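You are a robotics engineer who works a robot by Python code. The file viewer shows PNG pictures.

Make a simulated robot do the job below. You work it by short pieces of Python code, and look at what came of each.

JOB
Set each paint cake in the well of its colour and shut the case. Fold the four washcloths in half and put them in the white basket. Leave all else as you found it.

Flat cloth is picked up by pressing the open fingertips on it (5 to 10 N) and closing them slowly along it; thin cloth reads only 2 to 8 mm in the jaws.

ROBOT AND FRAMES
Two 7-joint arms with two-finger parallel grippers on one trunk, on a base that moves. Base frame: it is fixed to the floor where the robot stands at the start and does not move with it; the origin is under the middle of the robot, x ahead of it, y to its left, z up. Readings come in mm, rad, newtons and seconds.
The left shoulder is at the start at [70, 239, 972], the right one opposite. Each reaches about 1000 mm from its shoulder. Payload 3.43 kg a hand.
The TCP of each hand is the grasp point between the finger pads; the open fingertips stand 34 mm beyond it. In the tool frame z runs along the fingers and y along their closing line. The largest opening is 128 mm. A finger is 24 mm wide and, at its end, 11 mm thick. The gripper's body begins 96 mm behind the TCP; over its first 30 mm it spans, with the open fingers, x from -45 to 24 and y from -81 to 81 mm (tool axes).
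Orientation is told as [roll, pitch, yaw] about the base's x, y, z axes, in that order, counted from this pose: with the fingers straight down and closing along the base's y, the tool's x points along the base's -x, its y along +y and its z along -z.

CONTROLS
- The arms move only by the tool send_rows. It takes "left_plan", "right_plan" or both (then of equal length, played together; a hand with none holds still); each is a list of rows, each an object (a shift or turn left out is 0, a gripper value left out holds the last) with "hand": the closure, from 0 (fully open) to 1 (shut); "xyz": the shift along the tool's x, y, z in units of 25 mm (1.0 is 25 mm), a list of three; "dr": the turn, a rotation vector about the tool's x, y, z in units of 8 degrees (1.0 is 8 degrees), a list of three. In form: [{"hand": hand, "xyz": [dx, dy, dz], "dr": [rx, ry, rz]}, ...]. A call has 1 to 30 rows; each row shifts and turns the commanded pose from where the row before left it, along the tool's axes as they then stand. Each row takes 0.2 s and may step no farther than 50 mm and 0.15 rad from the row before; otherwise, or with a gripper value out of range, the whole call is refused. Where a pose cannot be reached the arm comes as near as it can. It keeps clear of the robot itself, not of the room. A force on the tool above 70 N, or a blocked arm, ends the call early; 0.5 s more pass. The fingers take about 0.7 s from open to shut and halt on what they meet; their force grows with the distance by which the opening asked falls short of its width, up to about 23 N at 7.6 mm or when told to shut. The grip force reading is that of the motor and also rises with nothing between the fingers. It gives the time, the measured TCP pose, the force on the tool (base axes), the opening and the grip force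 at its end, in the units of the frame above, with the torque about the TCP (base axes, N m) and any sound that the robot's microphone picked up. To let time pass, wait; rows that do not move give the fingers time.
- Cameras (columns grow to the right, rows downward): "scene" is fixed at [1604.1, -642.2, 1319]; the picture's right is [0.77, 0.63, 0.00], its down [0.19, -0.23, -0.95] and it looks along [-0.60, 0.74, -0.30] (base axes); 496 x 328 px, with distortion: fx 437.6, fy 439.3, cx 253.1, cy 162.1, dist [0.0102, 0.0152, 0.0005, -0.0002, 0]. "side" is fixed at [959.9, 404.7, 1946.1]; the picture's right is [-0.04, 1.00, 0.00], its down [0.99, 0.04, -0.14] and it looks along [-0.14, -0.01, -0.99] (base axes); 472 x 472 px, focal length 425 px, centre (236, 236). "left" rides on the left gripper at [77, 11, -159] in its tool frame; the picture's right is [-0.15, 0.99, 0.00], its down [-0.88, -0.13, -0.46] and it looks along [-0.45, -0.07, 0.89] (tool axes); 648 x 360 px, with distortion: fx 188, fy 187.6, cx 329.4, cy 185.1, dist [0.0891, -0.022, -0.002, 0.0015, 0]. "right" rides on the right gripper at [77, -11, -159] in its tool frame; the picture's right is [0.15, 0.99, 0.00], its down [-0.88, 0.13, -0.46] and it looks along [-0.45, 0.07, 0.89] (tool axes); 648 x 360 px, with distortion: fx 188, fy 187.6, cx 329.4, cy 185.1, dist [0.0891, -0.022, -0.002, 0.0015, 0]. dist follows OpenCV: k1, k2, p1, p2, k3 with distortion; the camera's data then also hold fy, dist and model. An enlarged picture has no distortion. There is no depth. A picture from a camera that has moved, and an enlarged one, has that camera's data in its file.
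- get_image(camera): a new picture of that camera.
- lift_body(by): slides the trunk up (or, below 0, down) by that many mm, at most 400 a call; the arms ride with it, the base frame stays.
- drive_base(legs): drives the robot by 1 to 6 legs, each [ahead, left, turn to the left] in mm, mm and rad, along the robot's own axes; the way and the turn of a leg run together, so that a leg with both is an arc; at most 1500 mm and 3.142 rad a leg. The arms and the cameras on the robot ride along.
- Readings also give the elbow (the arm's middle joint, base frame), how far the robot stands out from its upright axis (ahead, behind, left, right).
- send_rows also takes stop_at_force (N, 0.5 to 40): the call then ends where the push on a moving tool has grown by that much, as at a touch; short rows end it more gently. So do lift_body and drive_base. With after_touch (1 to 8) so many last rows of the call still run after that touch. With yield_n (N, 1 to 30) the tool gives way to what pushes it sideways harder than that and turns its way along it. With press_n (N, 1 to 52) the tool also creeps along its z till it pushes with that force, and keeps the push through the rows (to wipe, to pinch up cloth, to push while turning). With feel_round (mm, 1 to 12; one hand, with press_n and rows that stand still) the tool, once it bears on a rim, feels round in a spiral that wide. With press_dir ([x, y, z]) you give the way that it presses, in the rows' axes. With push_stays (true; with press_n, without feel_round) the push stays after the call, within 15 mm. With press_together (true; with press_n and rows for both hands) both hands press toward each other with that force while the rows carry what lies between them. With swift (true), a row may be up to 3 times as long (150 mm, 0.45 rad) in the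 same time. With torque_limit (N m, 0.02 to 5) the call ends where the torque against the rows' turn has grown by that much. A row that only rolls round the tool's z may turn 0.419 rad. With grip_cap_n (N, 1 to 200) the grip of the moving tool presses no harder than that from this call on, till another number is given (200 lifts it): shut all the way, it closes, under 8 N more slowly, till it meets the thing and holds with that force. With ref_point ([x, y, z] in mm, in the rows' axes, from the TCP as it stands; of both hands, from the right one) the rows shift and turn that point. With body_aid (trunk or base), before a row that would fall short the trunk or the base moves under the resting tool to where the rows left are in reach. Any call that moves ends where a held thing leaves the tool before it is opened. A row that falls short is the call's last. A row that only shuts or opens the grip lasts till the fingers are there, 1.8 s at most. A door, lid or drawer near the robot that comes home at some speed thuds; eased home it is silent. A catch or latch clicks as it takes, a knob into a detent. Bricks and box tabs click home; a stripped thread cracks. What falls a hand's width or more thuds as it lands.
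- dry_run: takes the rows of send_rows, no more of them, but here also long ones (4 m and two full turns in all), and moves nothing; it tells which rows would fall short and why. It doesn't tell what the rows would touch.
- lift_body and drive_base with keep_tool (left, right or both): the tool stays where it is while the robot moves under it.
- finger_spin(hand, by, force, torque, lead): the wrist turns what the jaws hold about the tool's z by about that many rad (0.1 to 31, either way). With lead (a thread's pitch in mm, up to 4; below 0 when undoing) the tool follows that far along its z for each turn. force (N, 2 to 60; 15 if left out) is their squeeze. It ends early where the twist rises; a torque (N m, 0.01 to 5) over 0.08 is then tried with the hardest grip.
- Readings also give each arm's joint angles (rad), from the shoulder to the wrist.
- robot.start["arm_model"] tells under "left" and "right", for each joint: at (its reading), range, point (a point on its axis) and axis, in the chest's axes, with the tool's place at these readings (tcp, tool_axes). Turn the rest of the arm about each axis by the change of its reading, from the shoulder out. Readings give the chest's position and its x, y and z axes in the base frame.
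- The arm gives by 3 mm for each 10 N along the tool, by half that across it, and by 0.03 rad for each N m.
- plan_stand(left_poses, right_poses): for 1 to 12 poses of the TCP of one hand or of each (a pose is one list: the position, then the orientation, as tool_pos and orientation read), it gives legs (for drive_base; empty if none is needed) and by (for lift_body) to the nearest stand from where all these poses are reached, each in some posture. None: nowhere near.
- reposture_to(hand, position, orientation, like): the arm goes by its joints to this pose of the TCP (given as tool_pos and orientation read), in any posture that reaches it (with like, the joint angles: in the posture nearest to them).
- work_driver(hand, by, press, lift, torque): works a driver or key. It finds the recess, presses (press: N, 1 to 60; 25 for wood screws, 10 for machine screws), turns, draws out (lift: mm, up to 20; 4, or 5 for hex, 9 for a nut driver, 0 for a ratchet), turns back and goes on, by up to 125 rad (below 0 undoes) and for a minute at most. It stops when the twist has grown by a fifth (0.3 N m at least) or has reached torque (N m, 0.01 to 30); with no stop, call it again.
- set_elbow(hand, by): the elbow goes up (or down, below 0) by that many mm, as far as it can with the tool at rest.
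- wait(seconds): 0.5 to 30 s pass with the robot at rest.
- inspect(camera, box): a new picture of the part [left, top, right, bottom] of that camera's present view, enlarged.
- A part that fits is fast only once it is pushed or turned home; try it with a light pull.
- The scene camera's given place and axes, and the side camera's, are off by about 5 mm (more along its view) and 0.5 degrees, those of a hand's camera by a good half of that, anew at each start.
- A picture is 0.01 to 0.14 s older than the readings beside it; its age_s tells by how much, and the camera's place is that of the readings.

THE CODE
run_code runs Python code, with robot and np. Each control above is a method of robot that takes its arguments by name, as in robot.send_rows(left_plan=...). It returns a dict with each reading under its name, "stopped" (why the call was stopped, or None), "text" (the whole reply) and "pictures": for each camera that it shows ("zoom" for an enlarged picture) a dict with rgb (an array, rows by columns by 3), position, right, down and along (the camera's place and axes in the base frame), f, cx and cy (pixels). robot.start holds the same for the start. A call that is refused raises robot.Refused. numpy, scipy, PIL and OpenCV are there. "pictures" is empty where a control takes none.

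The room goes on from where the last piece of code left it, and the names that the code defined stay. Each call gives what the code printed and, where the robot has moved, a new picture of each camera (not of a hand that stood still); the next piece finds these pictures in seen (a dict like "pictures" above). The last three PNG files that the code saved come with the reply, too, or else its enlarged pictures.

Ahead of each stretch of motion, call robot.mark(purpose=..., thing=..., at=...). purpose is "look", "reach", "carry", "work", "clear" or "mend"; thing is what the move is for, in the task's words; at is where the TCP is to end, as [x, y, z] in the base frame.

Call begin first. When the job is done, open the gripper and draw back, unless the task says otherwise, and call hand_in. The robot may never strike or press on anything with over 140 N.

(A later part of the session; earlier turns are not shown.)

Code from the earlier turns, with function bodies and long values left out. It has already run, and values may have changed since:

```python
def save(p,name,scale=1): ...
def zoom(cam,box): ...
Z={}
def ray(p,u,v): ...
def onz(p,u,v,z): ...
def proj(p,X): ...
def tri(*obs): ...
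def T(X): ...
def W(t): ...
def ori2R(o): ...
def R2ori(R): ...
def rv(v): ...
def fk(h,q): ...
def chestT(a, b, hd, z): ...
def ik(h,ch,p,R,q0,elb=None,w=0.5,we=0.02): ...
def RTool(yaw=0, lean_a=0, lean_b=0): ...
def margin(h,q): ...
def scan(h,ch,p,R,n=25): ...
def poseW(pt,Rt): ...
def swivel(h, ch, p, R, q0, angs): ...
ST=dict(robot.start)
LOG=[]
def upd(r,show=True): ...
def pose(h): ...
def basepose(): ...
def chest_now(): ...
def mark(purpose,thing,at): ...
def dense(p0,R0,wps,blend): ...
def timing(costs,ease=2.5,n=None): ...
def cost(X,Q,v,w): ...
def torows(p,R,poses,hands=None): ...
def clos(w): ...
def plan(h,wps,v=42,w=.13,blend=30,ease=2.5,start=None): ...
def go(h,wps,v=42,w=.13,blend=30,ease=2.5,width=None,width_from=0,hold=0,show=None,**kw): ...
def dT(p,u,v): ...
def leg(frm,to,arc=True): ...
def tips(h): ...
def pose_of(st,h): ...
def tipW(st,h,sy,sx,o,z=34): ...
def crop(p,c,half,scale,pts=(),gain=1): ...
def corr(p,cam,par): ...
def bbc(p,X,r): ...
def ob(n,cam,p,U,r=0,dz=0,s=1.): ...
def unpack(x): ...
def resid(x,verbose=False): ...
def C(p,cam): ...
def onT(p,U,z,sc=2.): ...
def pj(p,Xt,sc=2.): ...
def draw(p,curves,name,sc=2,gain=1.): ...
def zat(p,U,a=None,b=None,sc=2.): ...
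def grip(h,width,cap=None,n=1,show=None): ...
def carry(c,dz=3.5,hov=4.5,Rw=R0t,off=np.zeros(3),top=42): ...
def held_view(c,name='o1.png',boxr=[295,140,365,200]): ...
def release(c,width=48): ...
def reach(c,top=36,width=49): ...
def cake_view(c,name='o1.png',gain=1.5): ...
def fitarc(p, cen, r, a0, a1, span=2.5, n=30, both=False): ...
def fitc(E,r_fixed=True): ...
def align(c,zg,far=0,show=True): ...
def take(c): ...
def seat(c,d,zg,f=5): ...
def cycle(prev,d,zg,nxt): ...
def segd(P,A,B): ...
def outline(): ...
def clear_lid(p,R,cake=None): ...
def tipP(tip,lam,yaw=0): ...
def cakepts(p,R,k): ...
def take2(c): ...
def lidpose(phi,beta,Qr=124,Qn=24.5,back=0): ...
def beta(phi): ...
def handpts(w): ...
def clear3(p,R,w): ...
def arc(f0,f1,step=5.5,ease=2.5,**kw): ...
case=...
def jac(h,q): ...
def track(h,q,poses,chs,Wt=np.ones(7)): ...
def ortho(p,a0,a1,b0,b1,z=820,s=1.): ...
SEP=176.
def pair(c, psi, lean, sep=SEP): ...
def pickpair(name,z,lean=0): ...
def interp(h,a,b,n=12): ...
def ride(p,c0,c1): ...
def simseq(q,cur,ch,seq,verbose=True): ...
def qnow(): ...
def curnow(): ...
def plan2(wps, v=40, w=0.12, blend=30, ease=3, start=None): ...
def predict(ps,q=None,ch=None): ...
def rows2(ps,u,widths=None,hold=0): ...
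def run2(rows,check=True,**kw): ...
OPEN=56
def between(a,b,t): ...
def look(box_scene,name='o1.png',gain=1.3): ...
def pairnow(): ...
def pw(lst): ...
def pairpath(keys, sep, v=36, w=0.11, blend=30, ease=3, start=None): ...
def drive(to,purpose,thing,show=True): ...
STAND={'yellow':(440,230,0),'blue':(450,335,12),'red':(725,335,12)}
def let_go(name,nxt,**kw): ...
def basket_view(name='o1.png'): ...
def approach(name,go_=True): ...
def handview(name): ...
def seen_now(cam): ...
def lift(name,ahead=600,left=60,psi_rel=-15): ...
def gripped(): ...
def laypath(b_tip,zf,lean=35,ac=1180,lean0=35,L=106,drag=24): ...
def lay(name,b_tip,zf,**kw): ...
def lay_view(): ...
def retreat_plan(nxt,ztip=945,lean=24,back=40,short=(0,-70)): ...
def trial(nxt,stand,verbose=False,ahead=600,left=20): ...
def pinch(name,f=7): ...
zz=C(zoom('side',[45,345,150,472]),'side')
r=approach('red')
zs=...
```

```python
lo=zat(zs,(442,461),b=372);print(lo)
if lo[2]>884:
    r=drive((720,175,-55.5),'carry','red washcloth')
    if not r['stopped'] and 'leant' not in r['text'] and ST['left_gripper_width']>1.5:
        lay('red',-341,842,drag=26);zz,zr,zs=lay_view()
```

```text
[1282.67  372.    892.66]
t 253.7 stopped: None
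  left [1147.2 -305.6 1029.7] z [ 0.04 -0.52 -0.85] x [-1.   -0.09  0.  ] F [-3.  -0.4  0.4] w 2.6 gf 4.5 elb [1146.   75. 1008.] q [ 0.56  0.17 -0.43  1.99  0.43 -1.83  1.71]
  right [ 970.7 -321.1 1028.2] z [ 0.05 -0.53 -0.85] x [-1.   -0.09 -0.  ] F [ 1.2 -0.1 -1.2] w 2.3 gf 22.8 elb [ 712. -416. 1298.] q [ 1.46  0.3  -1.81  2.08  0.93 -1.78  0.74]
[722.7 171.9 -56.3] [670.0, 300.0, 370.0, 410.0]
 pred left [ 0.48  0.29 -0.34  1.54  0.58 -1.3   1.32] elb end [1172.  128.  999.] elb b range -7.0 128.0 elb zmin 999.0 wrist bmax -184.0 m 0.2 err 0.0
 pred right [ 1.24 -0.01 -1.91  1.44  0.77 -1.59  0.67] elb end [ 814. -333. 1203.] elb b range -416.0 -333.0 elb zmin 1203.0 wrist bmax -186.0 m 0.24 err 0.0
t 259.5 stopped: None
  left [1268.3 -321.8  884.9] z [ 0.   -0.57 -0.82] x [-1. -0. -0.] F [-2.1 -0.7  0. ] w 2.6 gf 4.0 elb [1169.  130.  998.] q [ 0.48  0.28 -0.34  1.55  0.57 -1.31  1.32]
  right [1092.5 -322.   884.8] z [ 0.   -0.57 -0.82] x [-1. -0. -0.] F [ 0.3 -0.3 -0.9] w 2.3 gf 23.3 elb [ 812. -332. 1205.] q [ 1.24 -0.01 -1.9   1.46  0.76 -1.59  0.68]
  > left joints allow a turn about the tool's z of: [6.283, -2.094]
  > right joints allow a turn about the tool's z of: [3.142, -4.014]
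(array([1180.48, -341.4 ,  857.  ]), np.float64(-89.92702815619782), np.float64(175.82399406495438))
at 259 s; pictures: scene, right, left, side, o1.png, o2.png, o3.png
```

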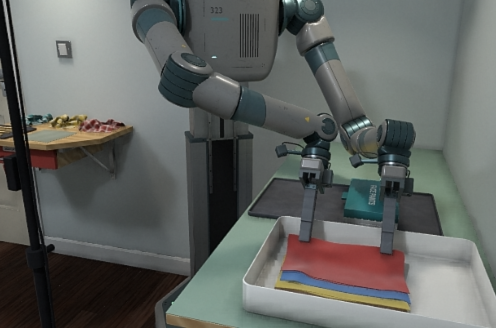

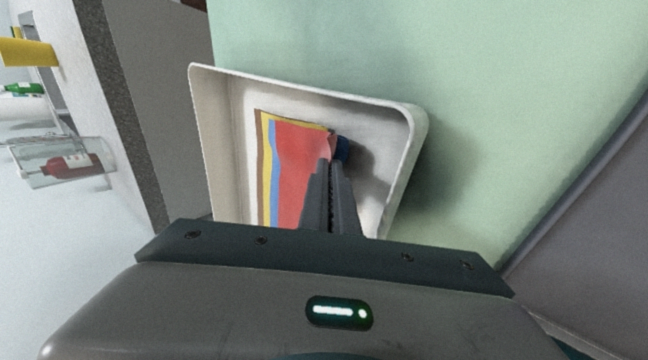

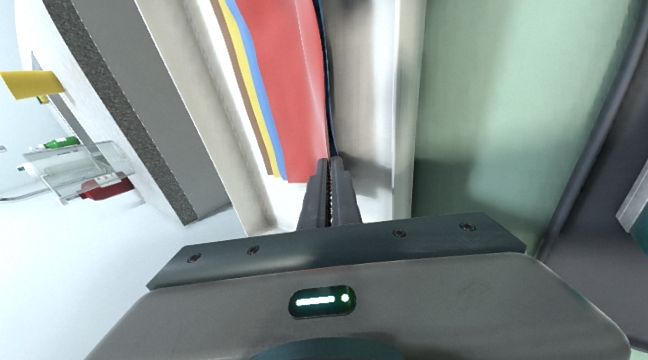

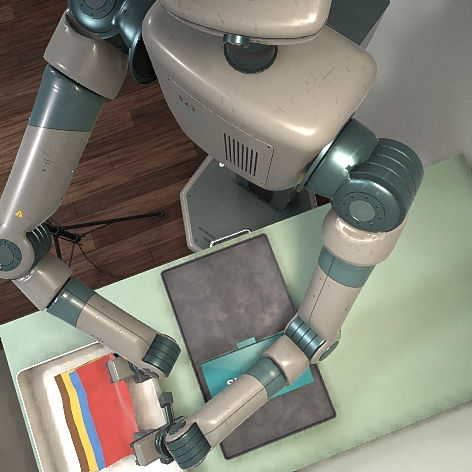

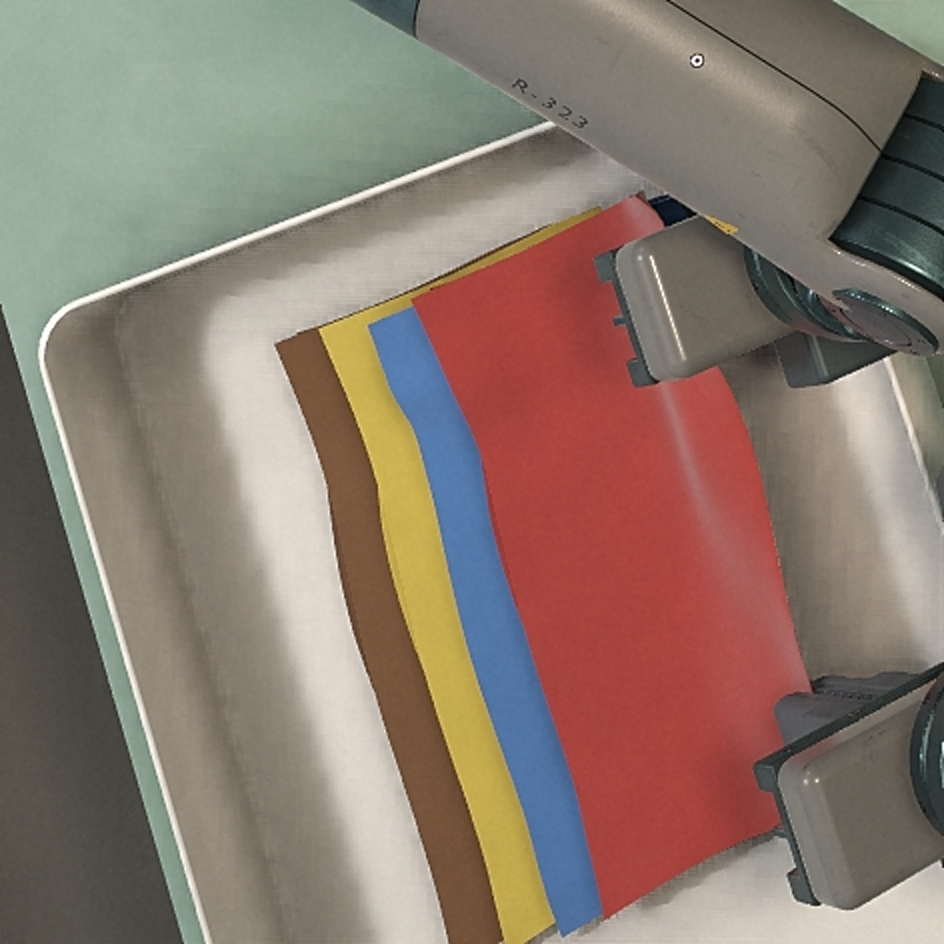

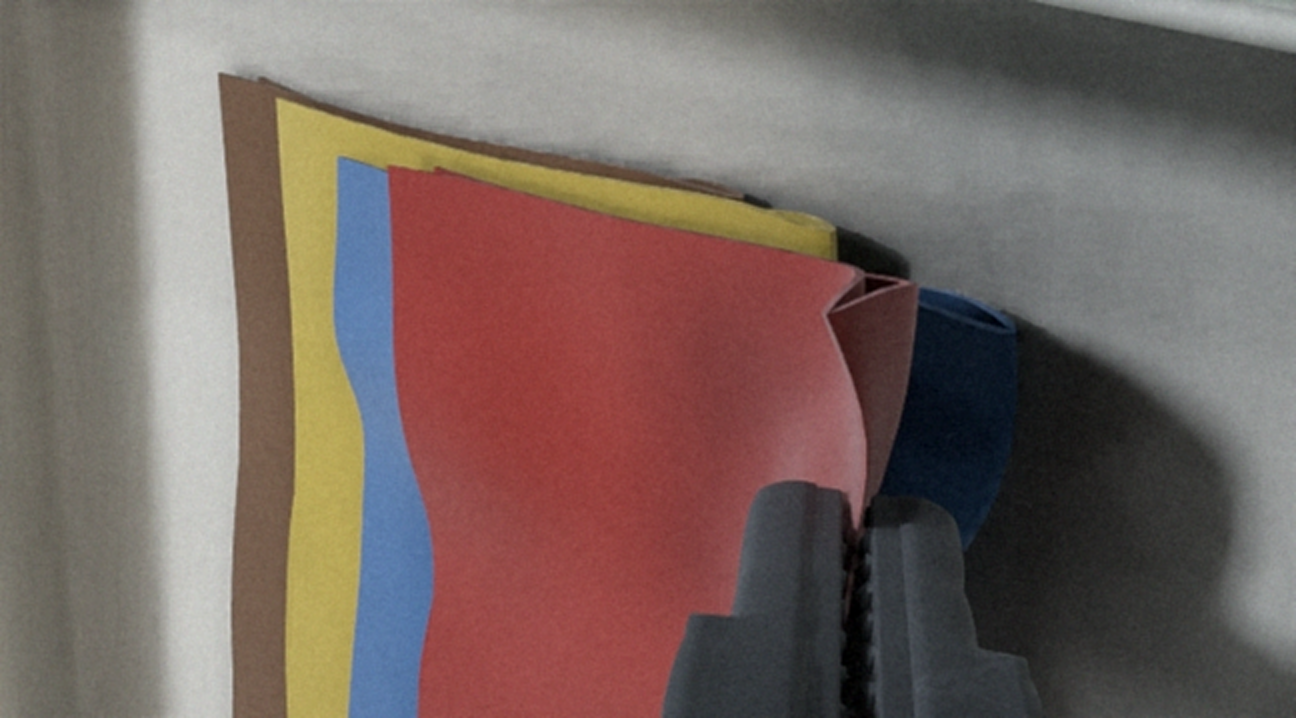

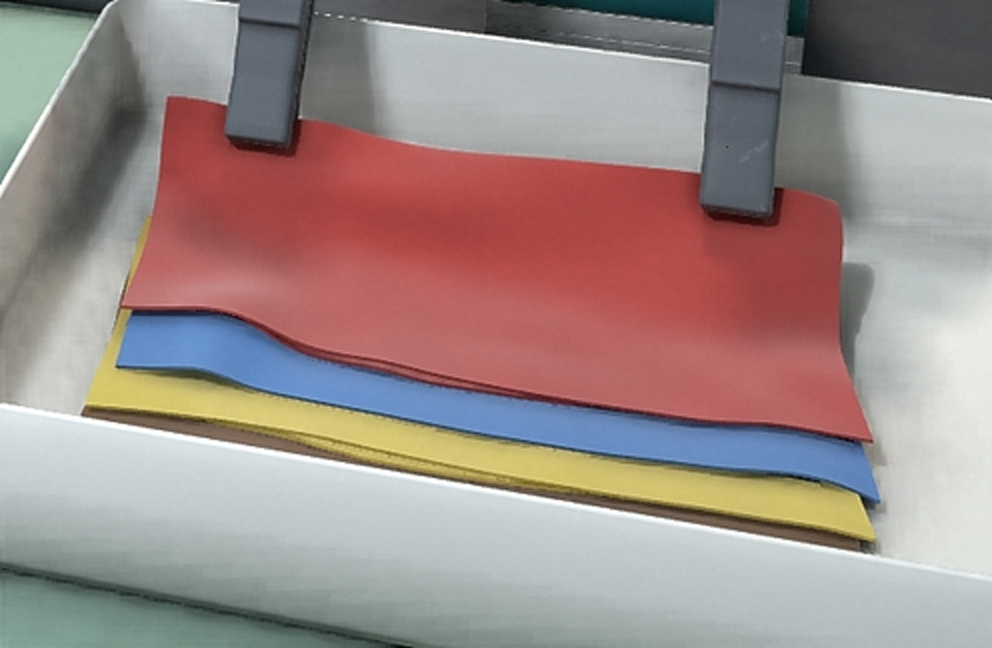

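```python
c,psi,sep=pairnow();R=pose('right')[1];k1=c-40*R[:,2]
ps,u=pairpath([(c,psi,35),(k1,psi,35),(k1+[0,8,60],psi,35),(np.array([1185,-255,1010.]),psi+6,38)],SEP,v=28,blend=[15,25]);predict(ps)
rows=rows2(ps,u,{h:(lambda x:20 if x<1.3 else (50 if x<2.2 else 128)) for h in ps},hold=2)
for k_ in rows: rows[k_]=[{'hand':clos(20)}]+rows[k_]
mark('clear','red washcloth',ps['right'][-1][0]);run2(rows)
zz=C(zoom('side',[10,335,160,472]),'side');draw(zz,[],'o1.png')
zs=look([245,215,445,328],'o2.png')
zc=C(zoom('scene',[330,170,412,232]),'scene');draw(zc,[case],'o3.png',gain=1.3);pass
```

```text
pred left [ 0.44  0.41 -0.19  2.05  0.65 -1.67  1.57] elb end [1207.  177. 1009.] elb b range 130.0 177.0 elb zmin 998.0 wrist bmax -80.0 m 0.34 err 0.0
 pred right [ 1.43 -0.07 -1.78  1.77  0.91 -1.87  0.74] elb end [ 845. -335. 1284.] elb b range -343.0 -334.0 elb zmin 1206.0 wrist bmax -99.0 m 0.14 err 0.0
t 262.4 stopped: None
  left [1271.1 -224.9 1036.6] z [ 0.06 -0.61 -0.79] x [-0.99 -0.1   0.  ] F [-1.8 -0.6  0.6] w 127.6 gf 0.0 elb [1208.  179. 1009.] q [ 0.44  0.42 -0.19  2.06  0.66 -1.68  1.58]
  right [1095.6 -243.9 1037.4] z [ 0.06 -0.61 -0.79] x [-0.99 -0.1   0.  ] F [-0.4  0.1 -1.2] w 127.9 gf 0.1 elb [ 853. -330. 1324.] q [ 1.53 -0.09 -1.87  1.78  1.01 -1.78  0.82]
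  > left joints allow a turn about the tool's z of: [6.109, -2.094]
  > right joints allow a turn about the tool's z of: [2.269, -4.014]
at 262 s; pictures: scene, right, left, side, o1.png, o2.png, o3.png
```

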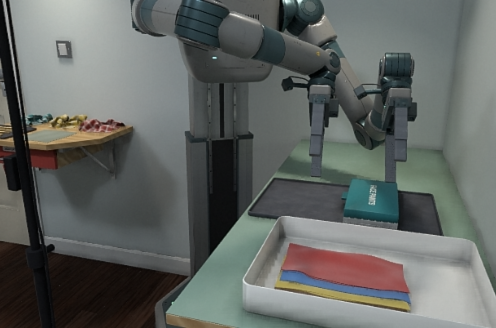

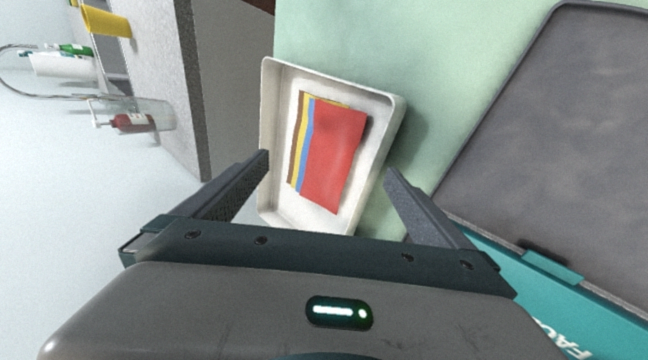

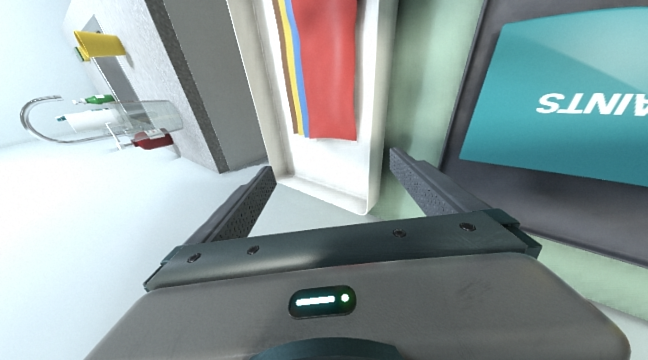

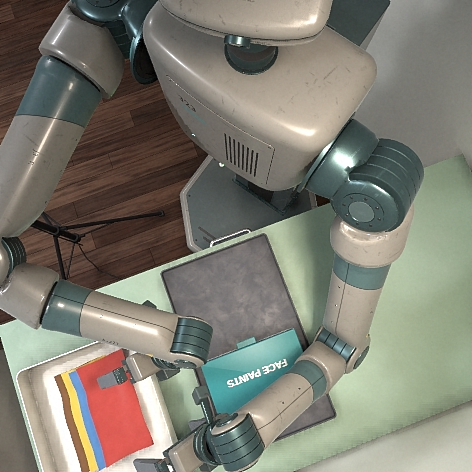

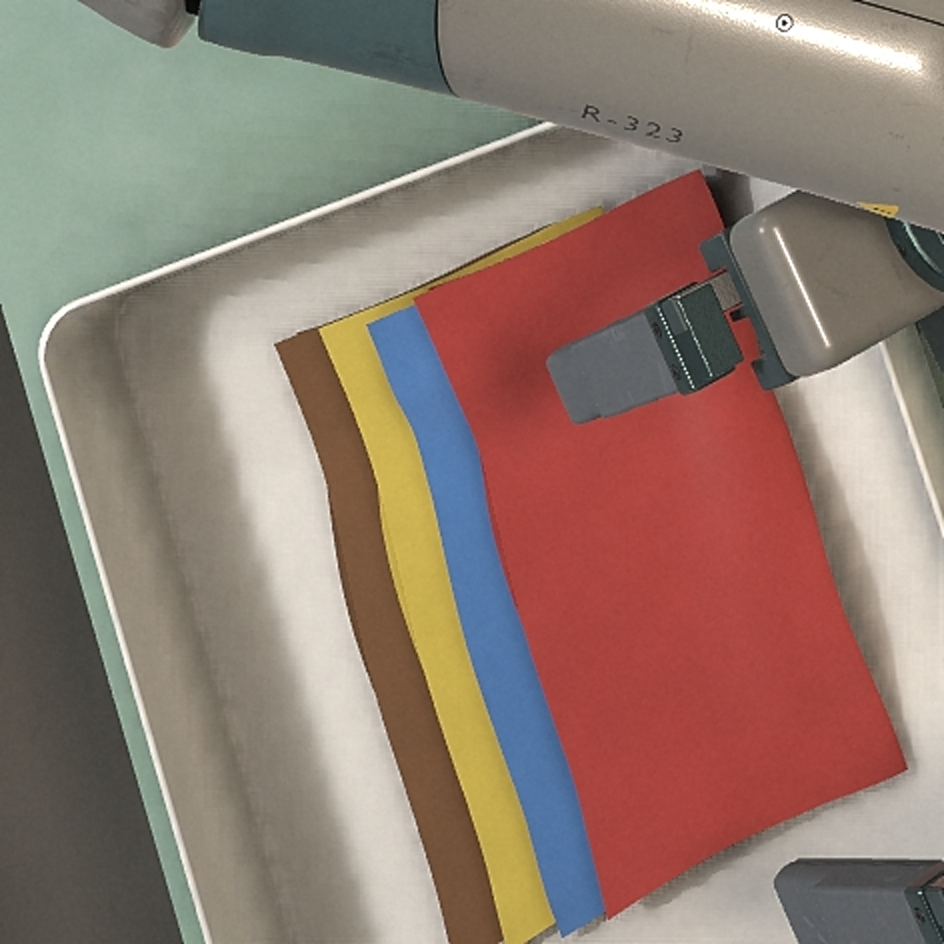

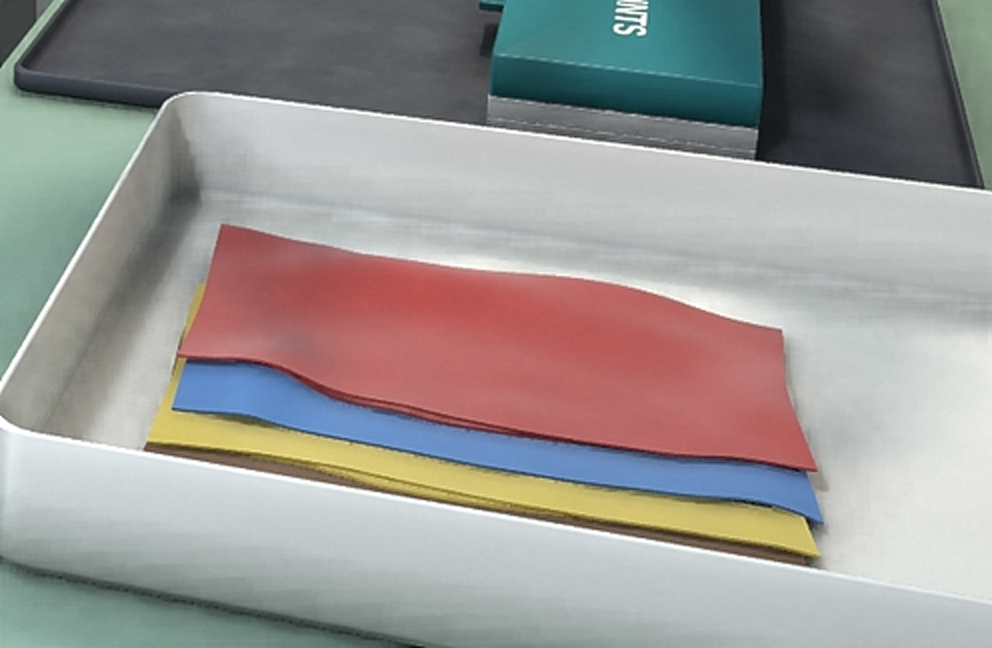

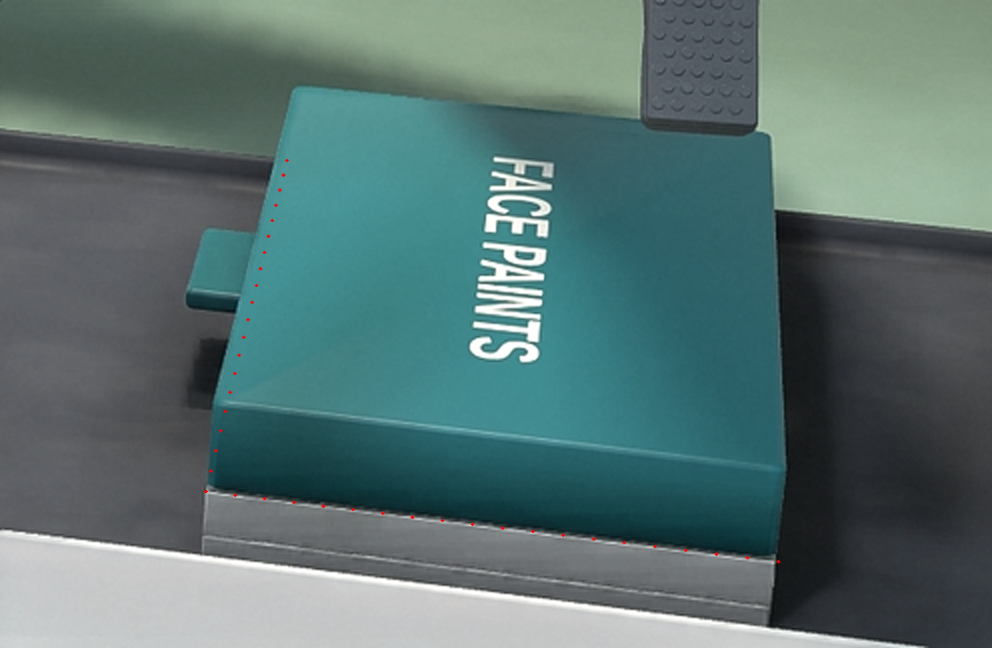

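```python
for l in LOG:
    for line in l['text'].split('\n'):
        if any(w in line for w in('leant','heard','bump','thud','cut short','left the','struck')): print(l['time_s'],line)
z=zoom('side',[0,100,260,360]);save(np.hstack([Z['si_floor']['rgb'],Z['si_floor1']['rgb'],z['rgb']]),'o1.png')
for U in[(414,297),(700,170),(907,768),(607,919)]: print(onT(zz,U,843))
```

```text
5.2 the right forearm leant on something, up to 15 N
115.3 heard: click
188.0 cut short: leg 1
214.1 cut short: leg 1
[1063.18 -443.02  843.  ]
[1056.45 -320.26  843.  ]
[1300.34 -315.92  843.  ]
[1311.75 -442.7   843.  ]
at 262 s; pictures: o1.png
```

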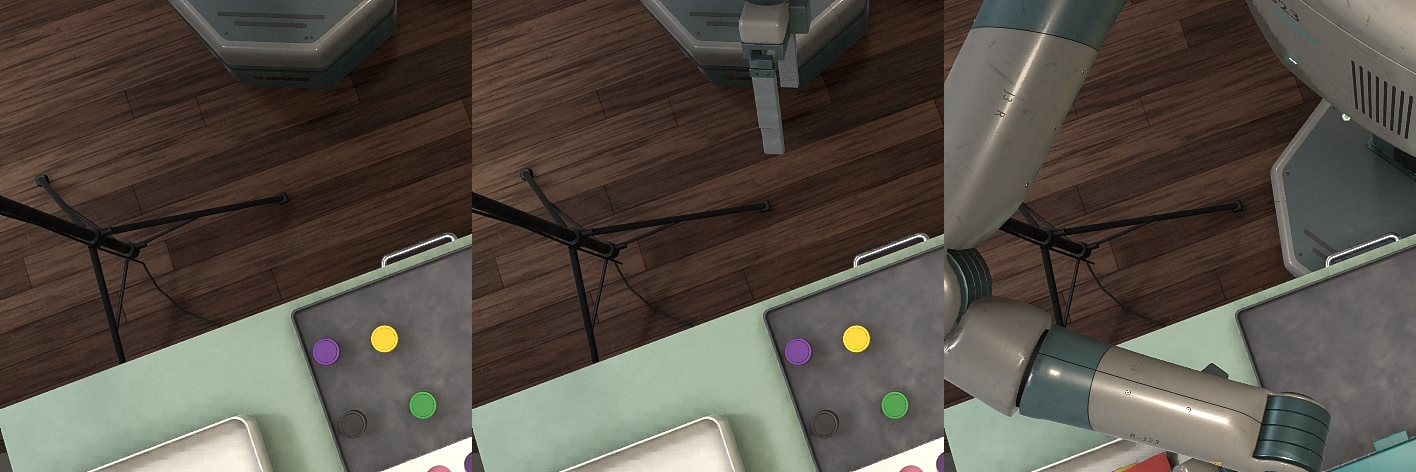

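Request:
hand_in()

```text
Handed in.
```

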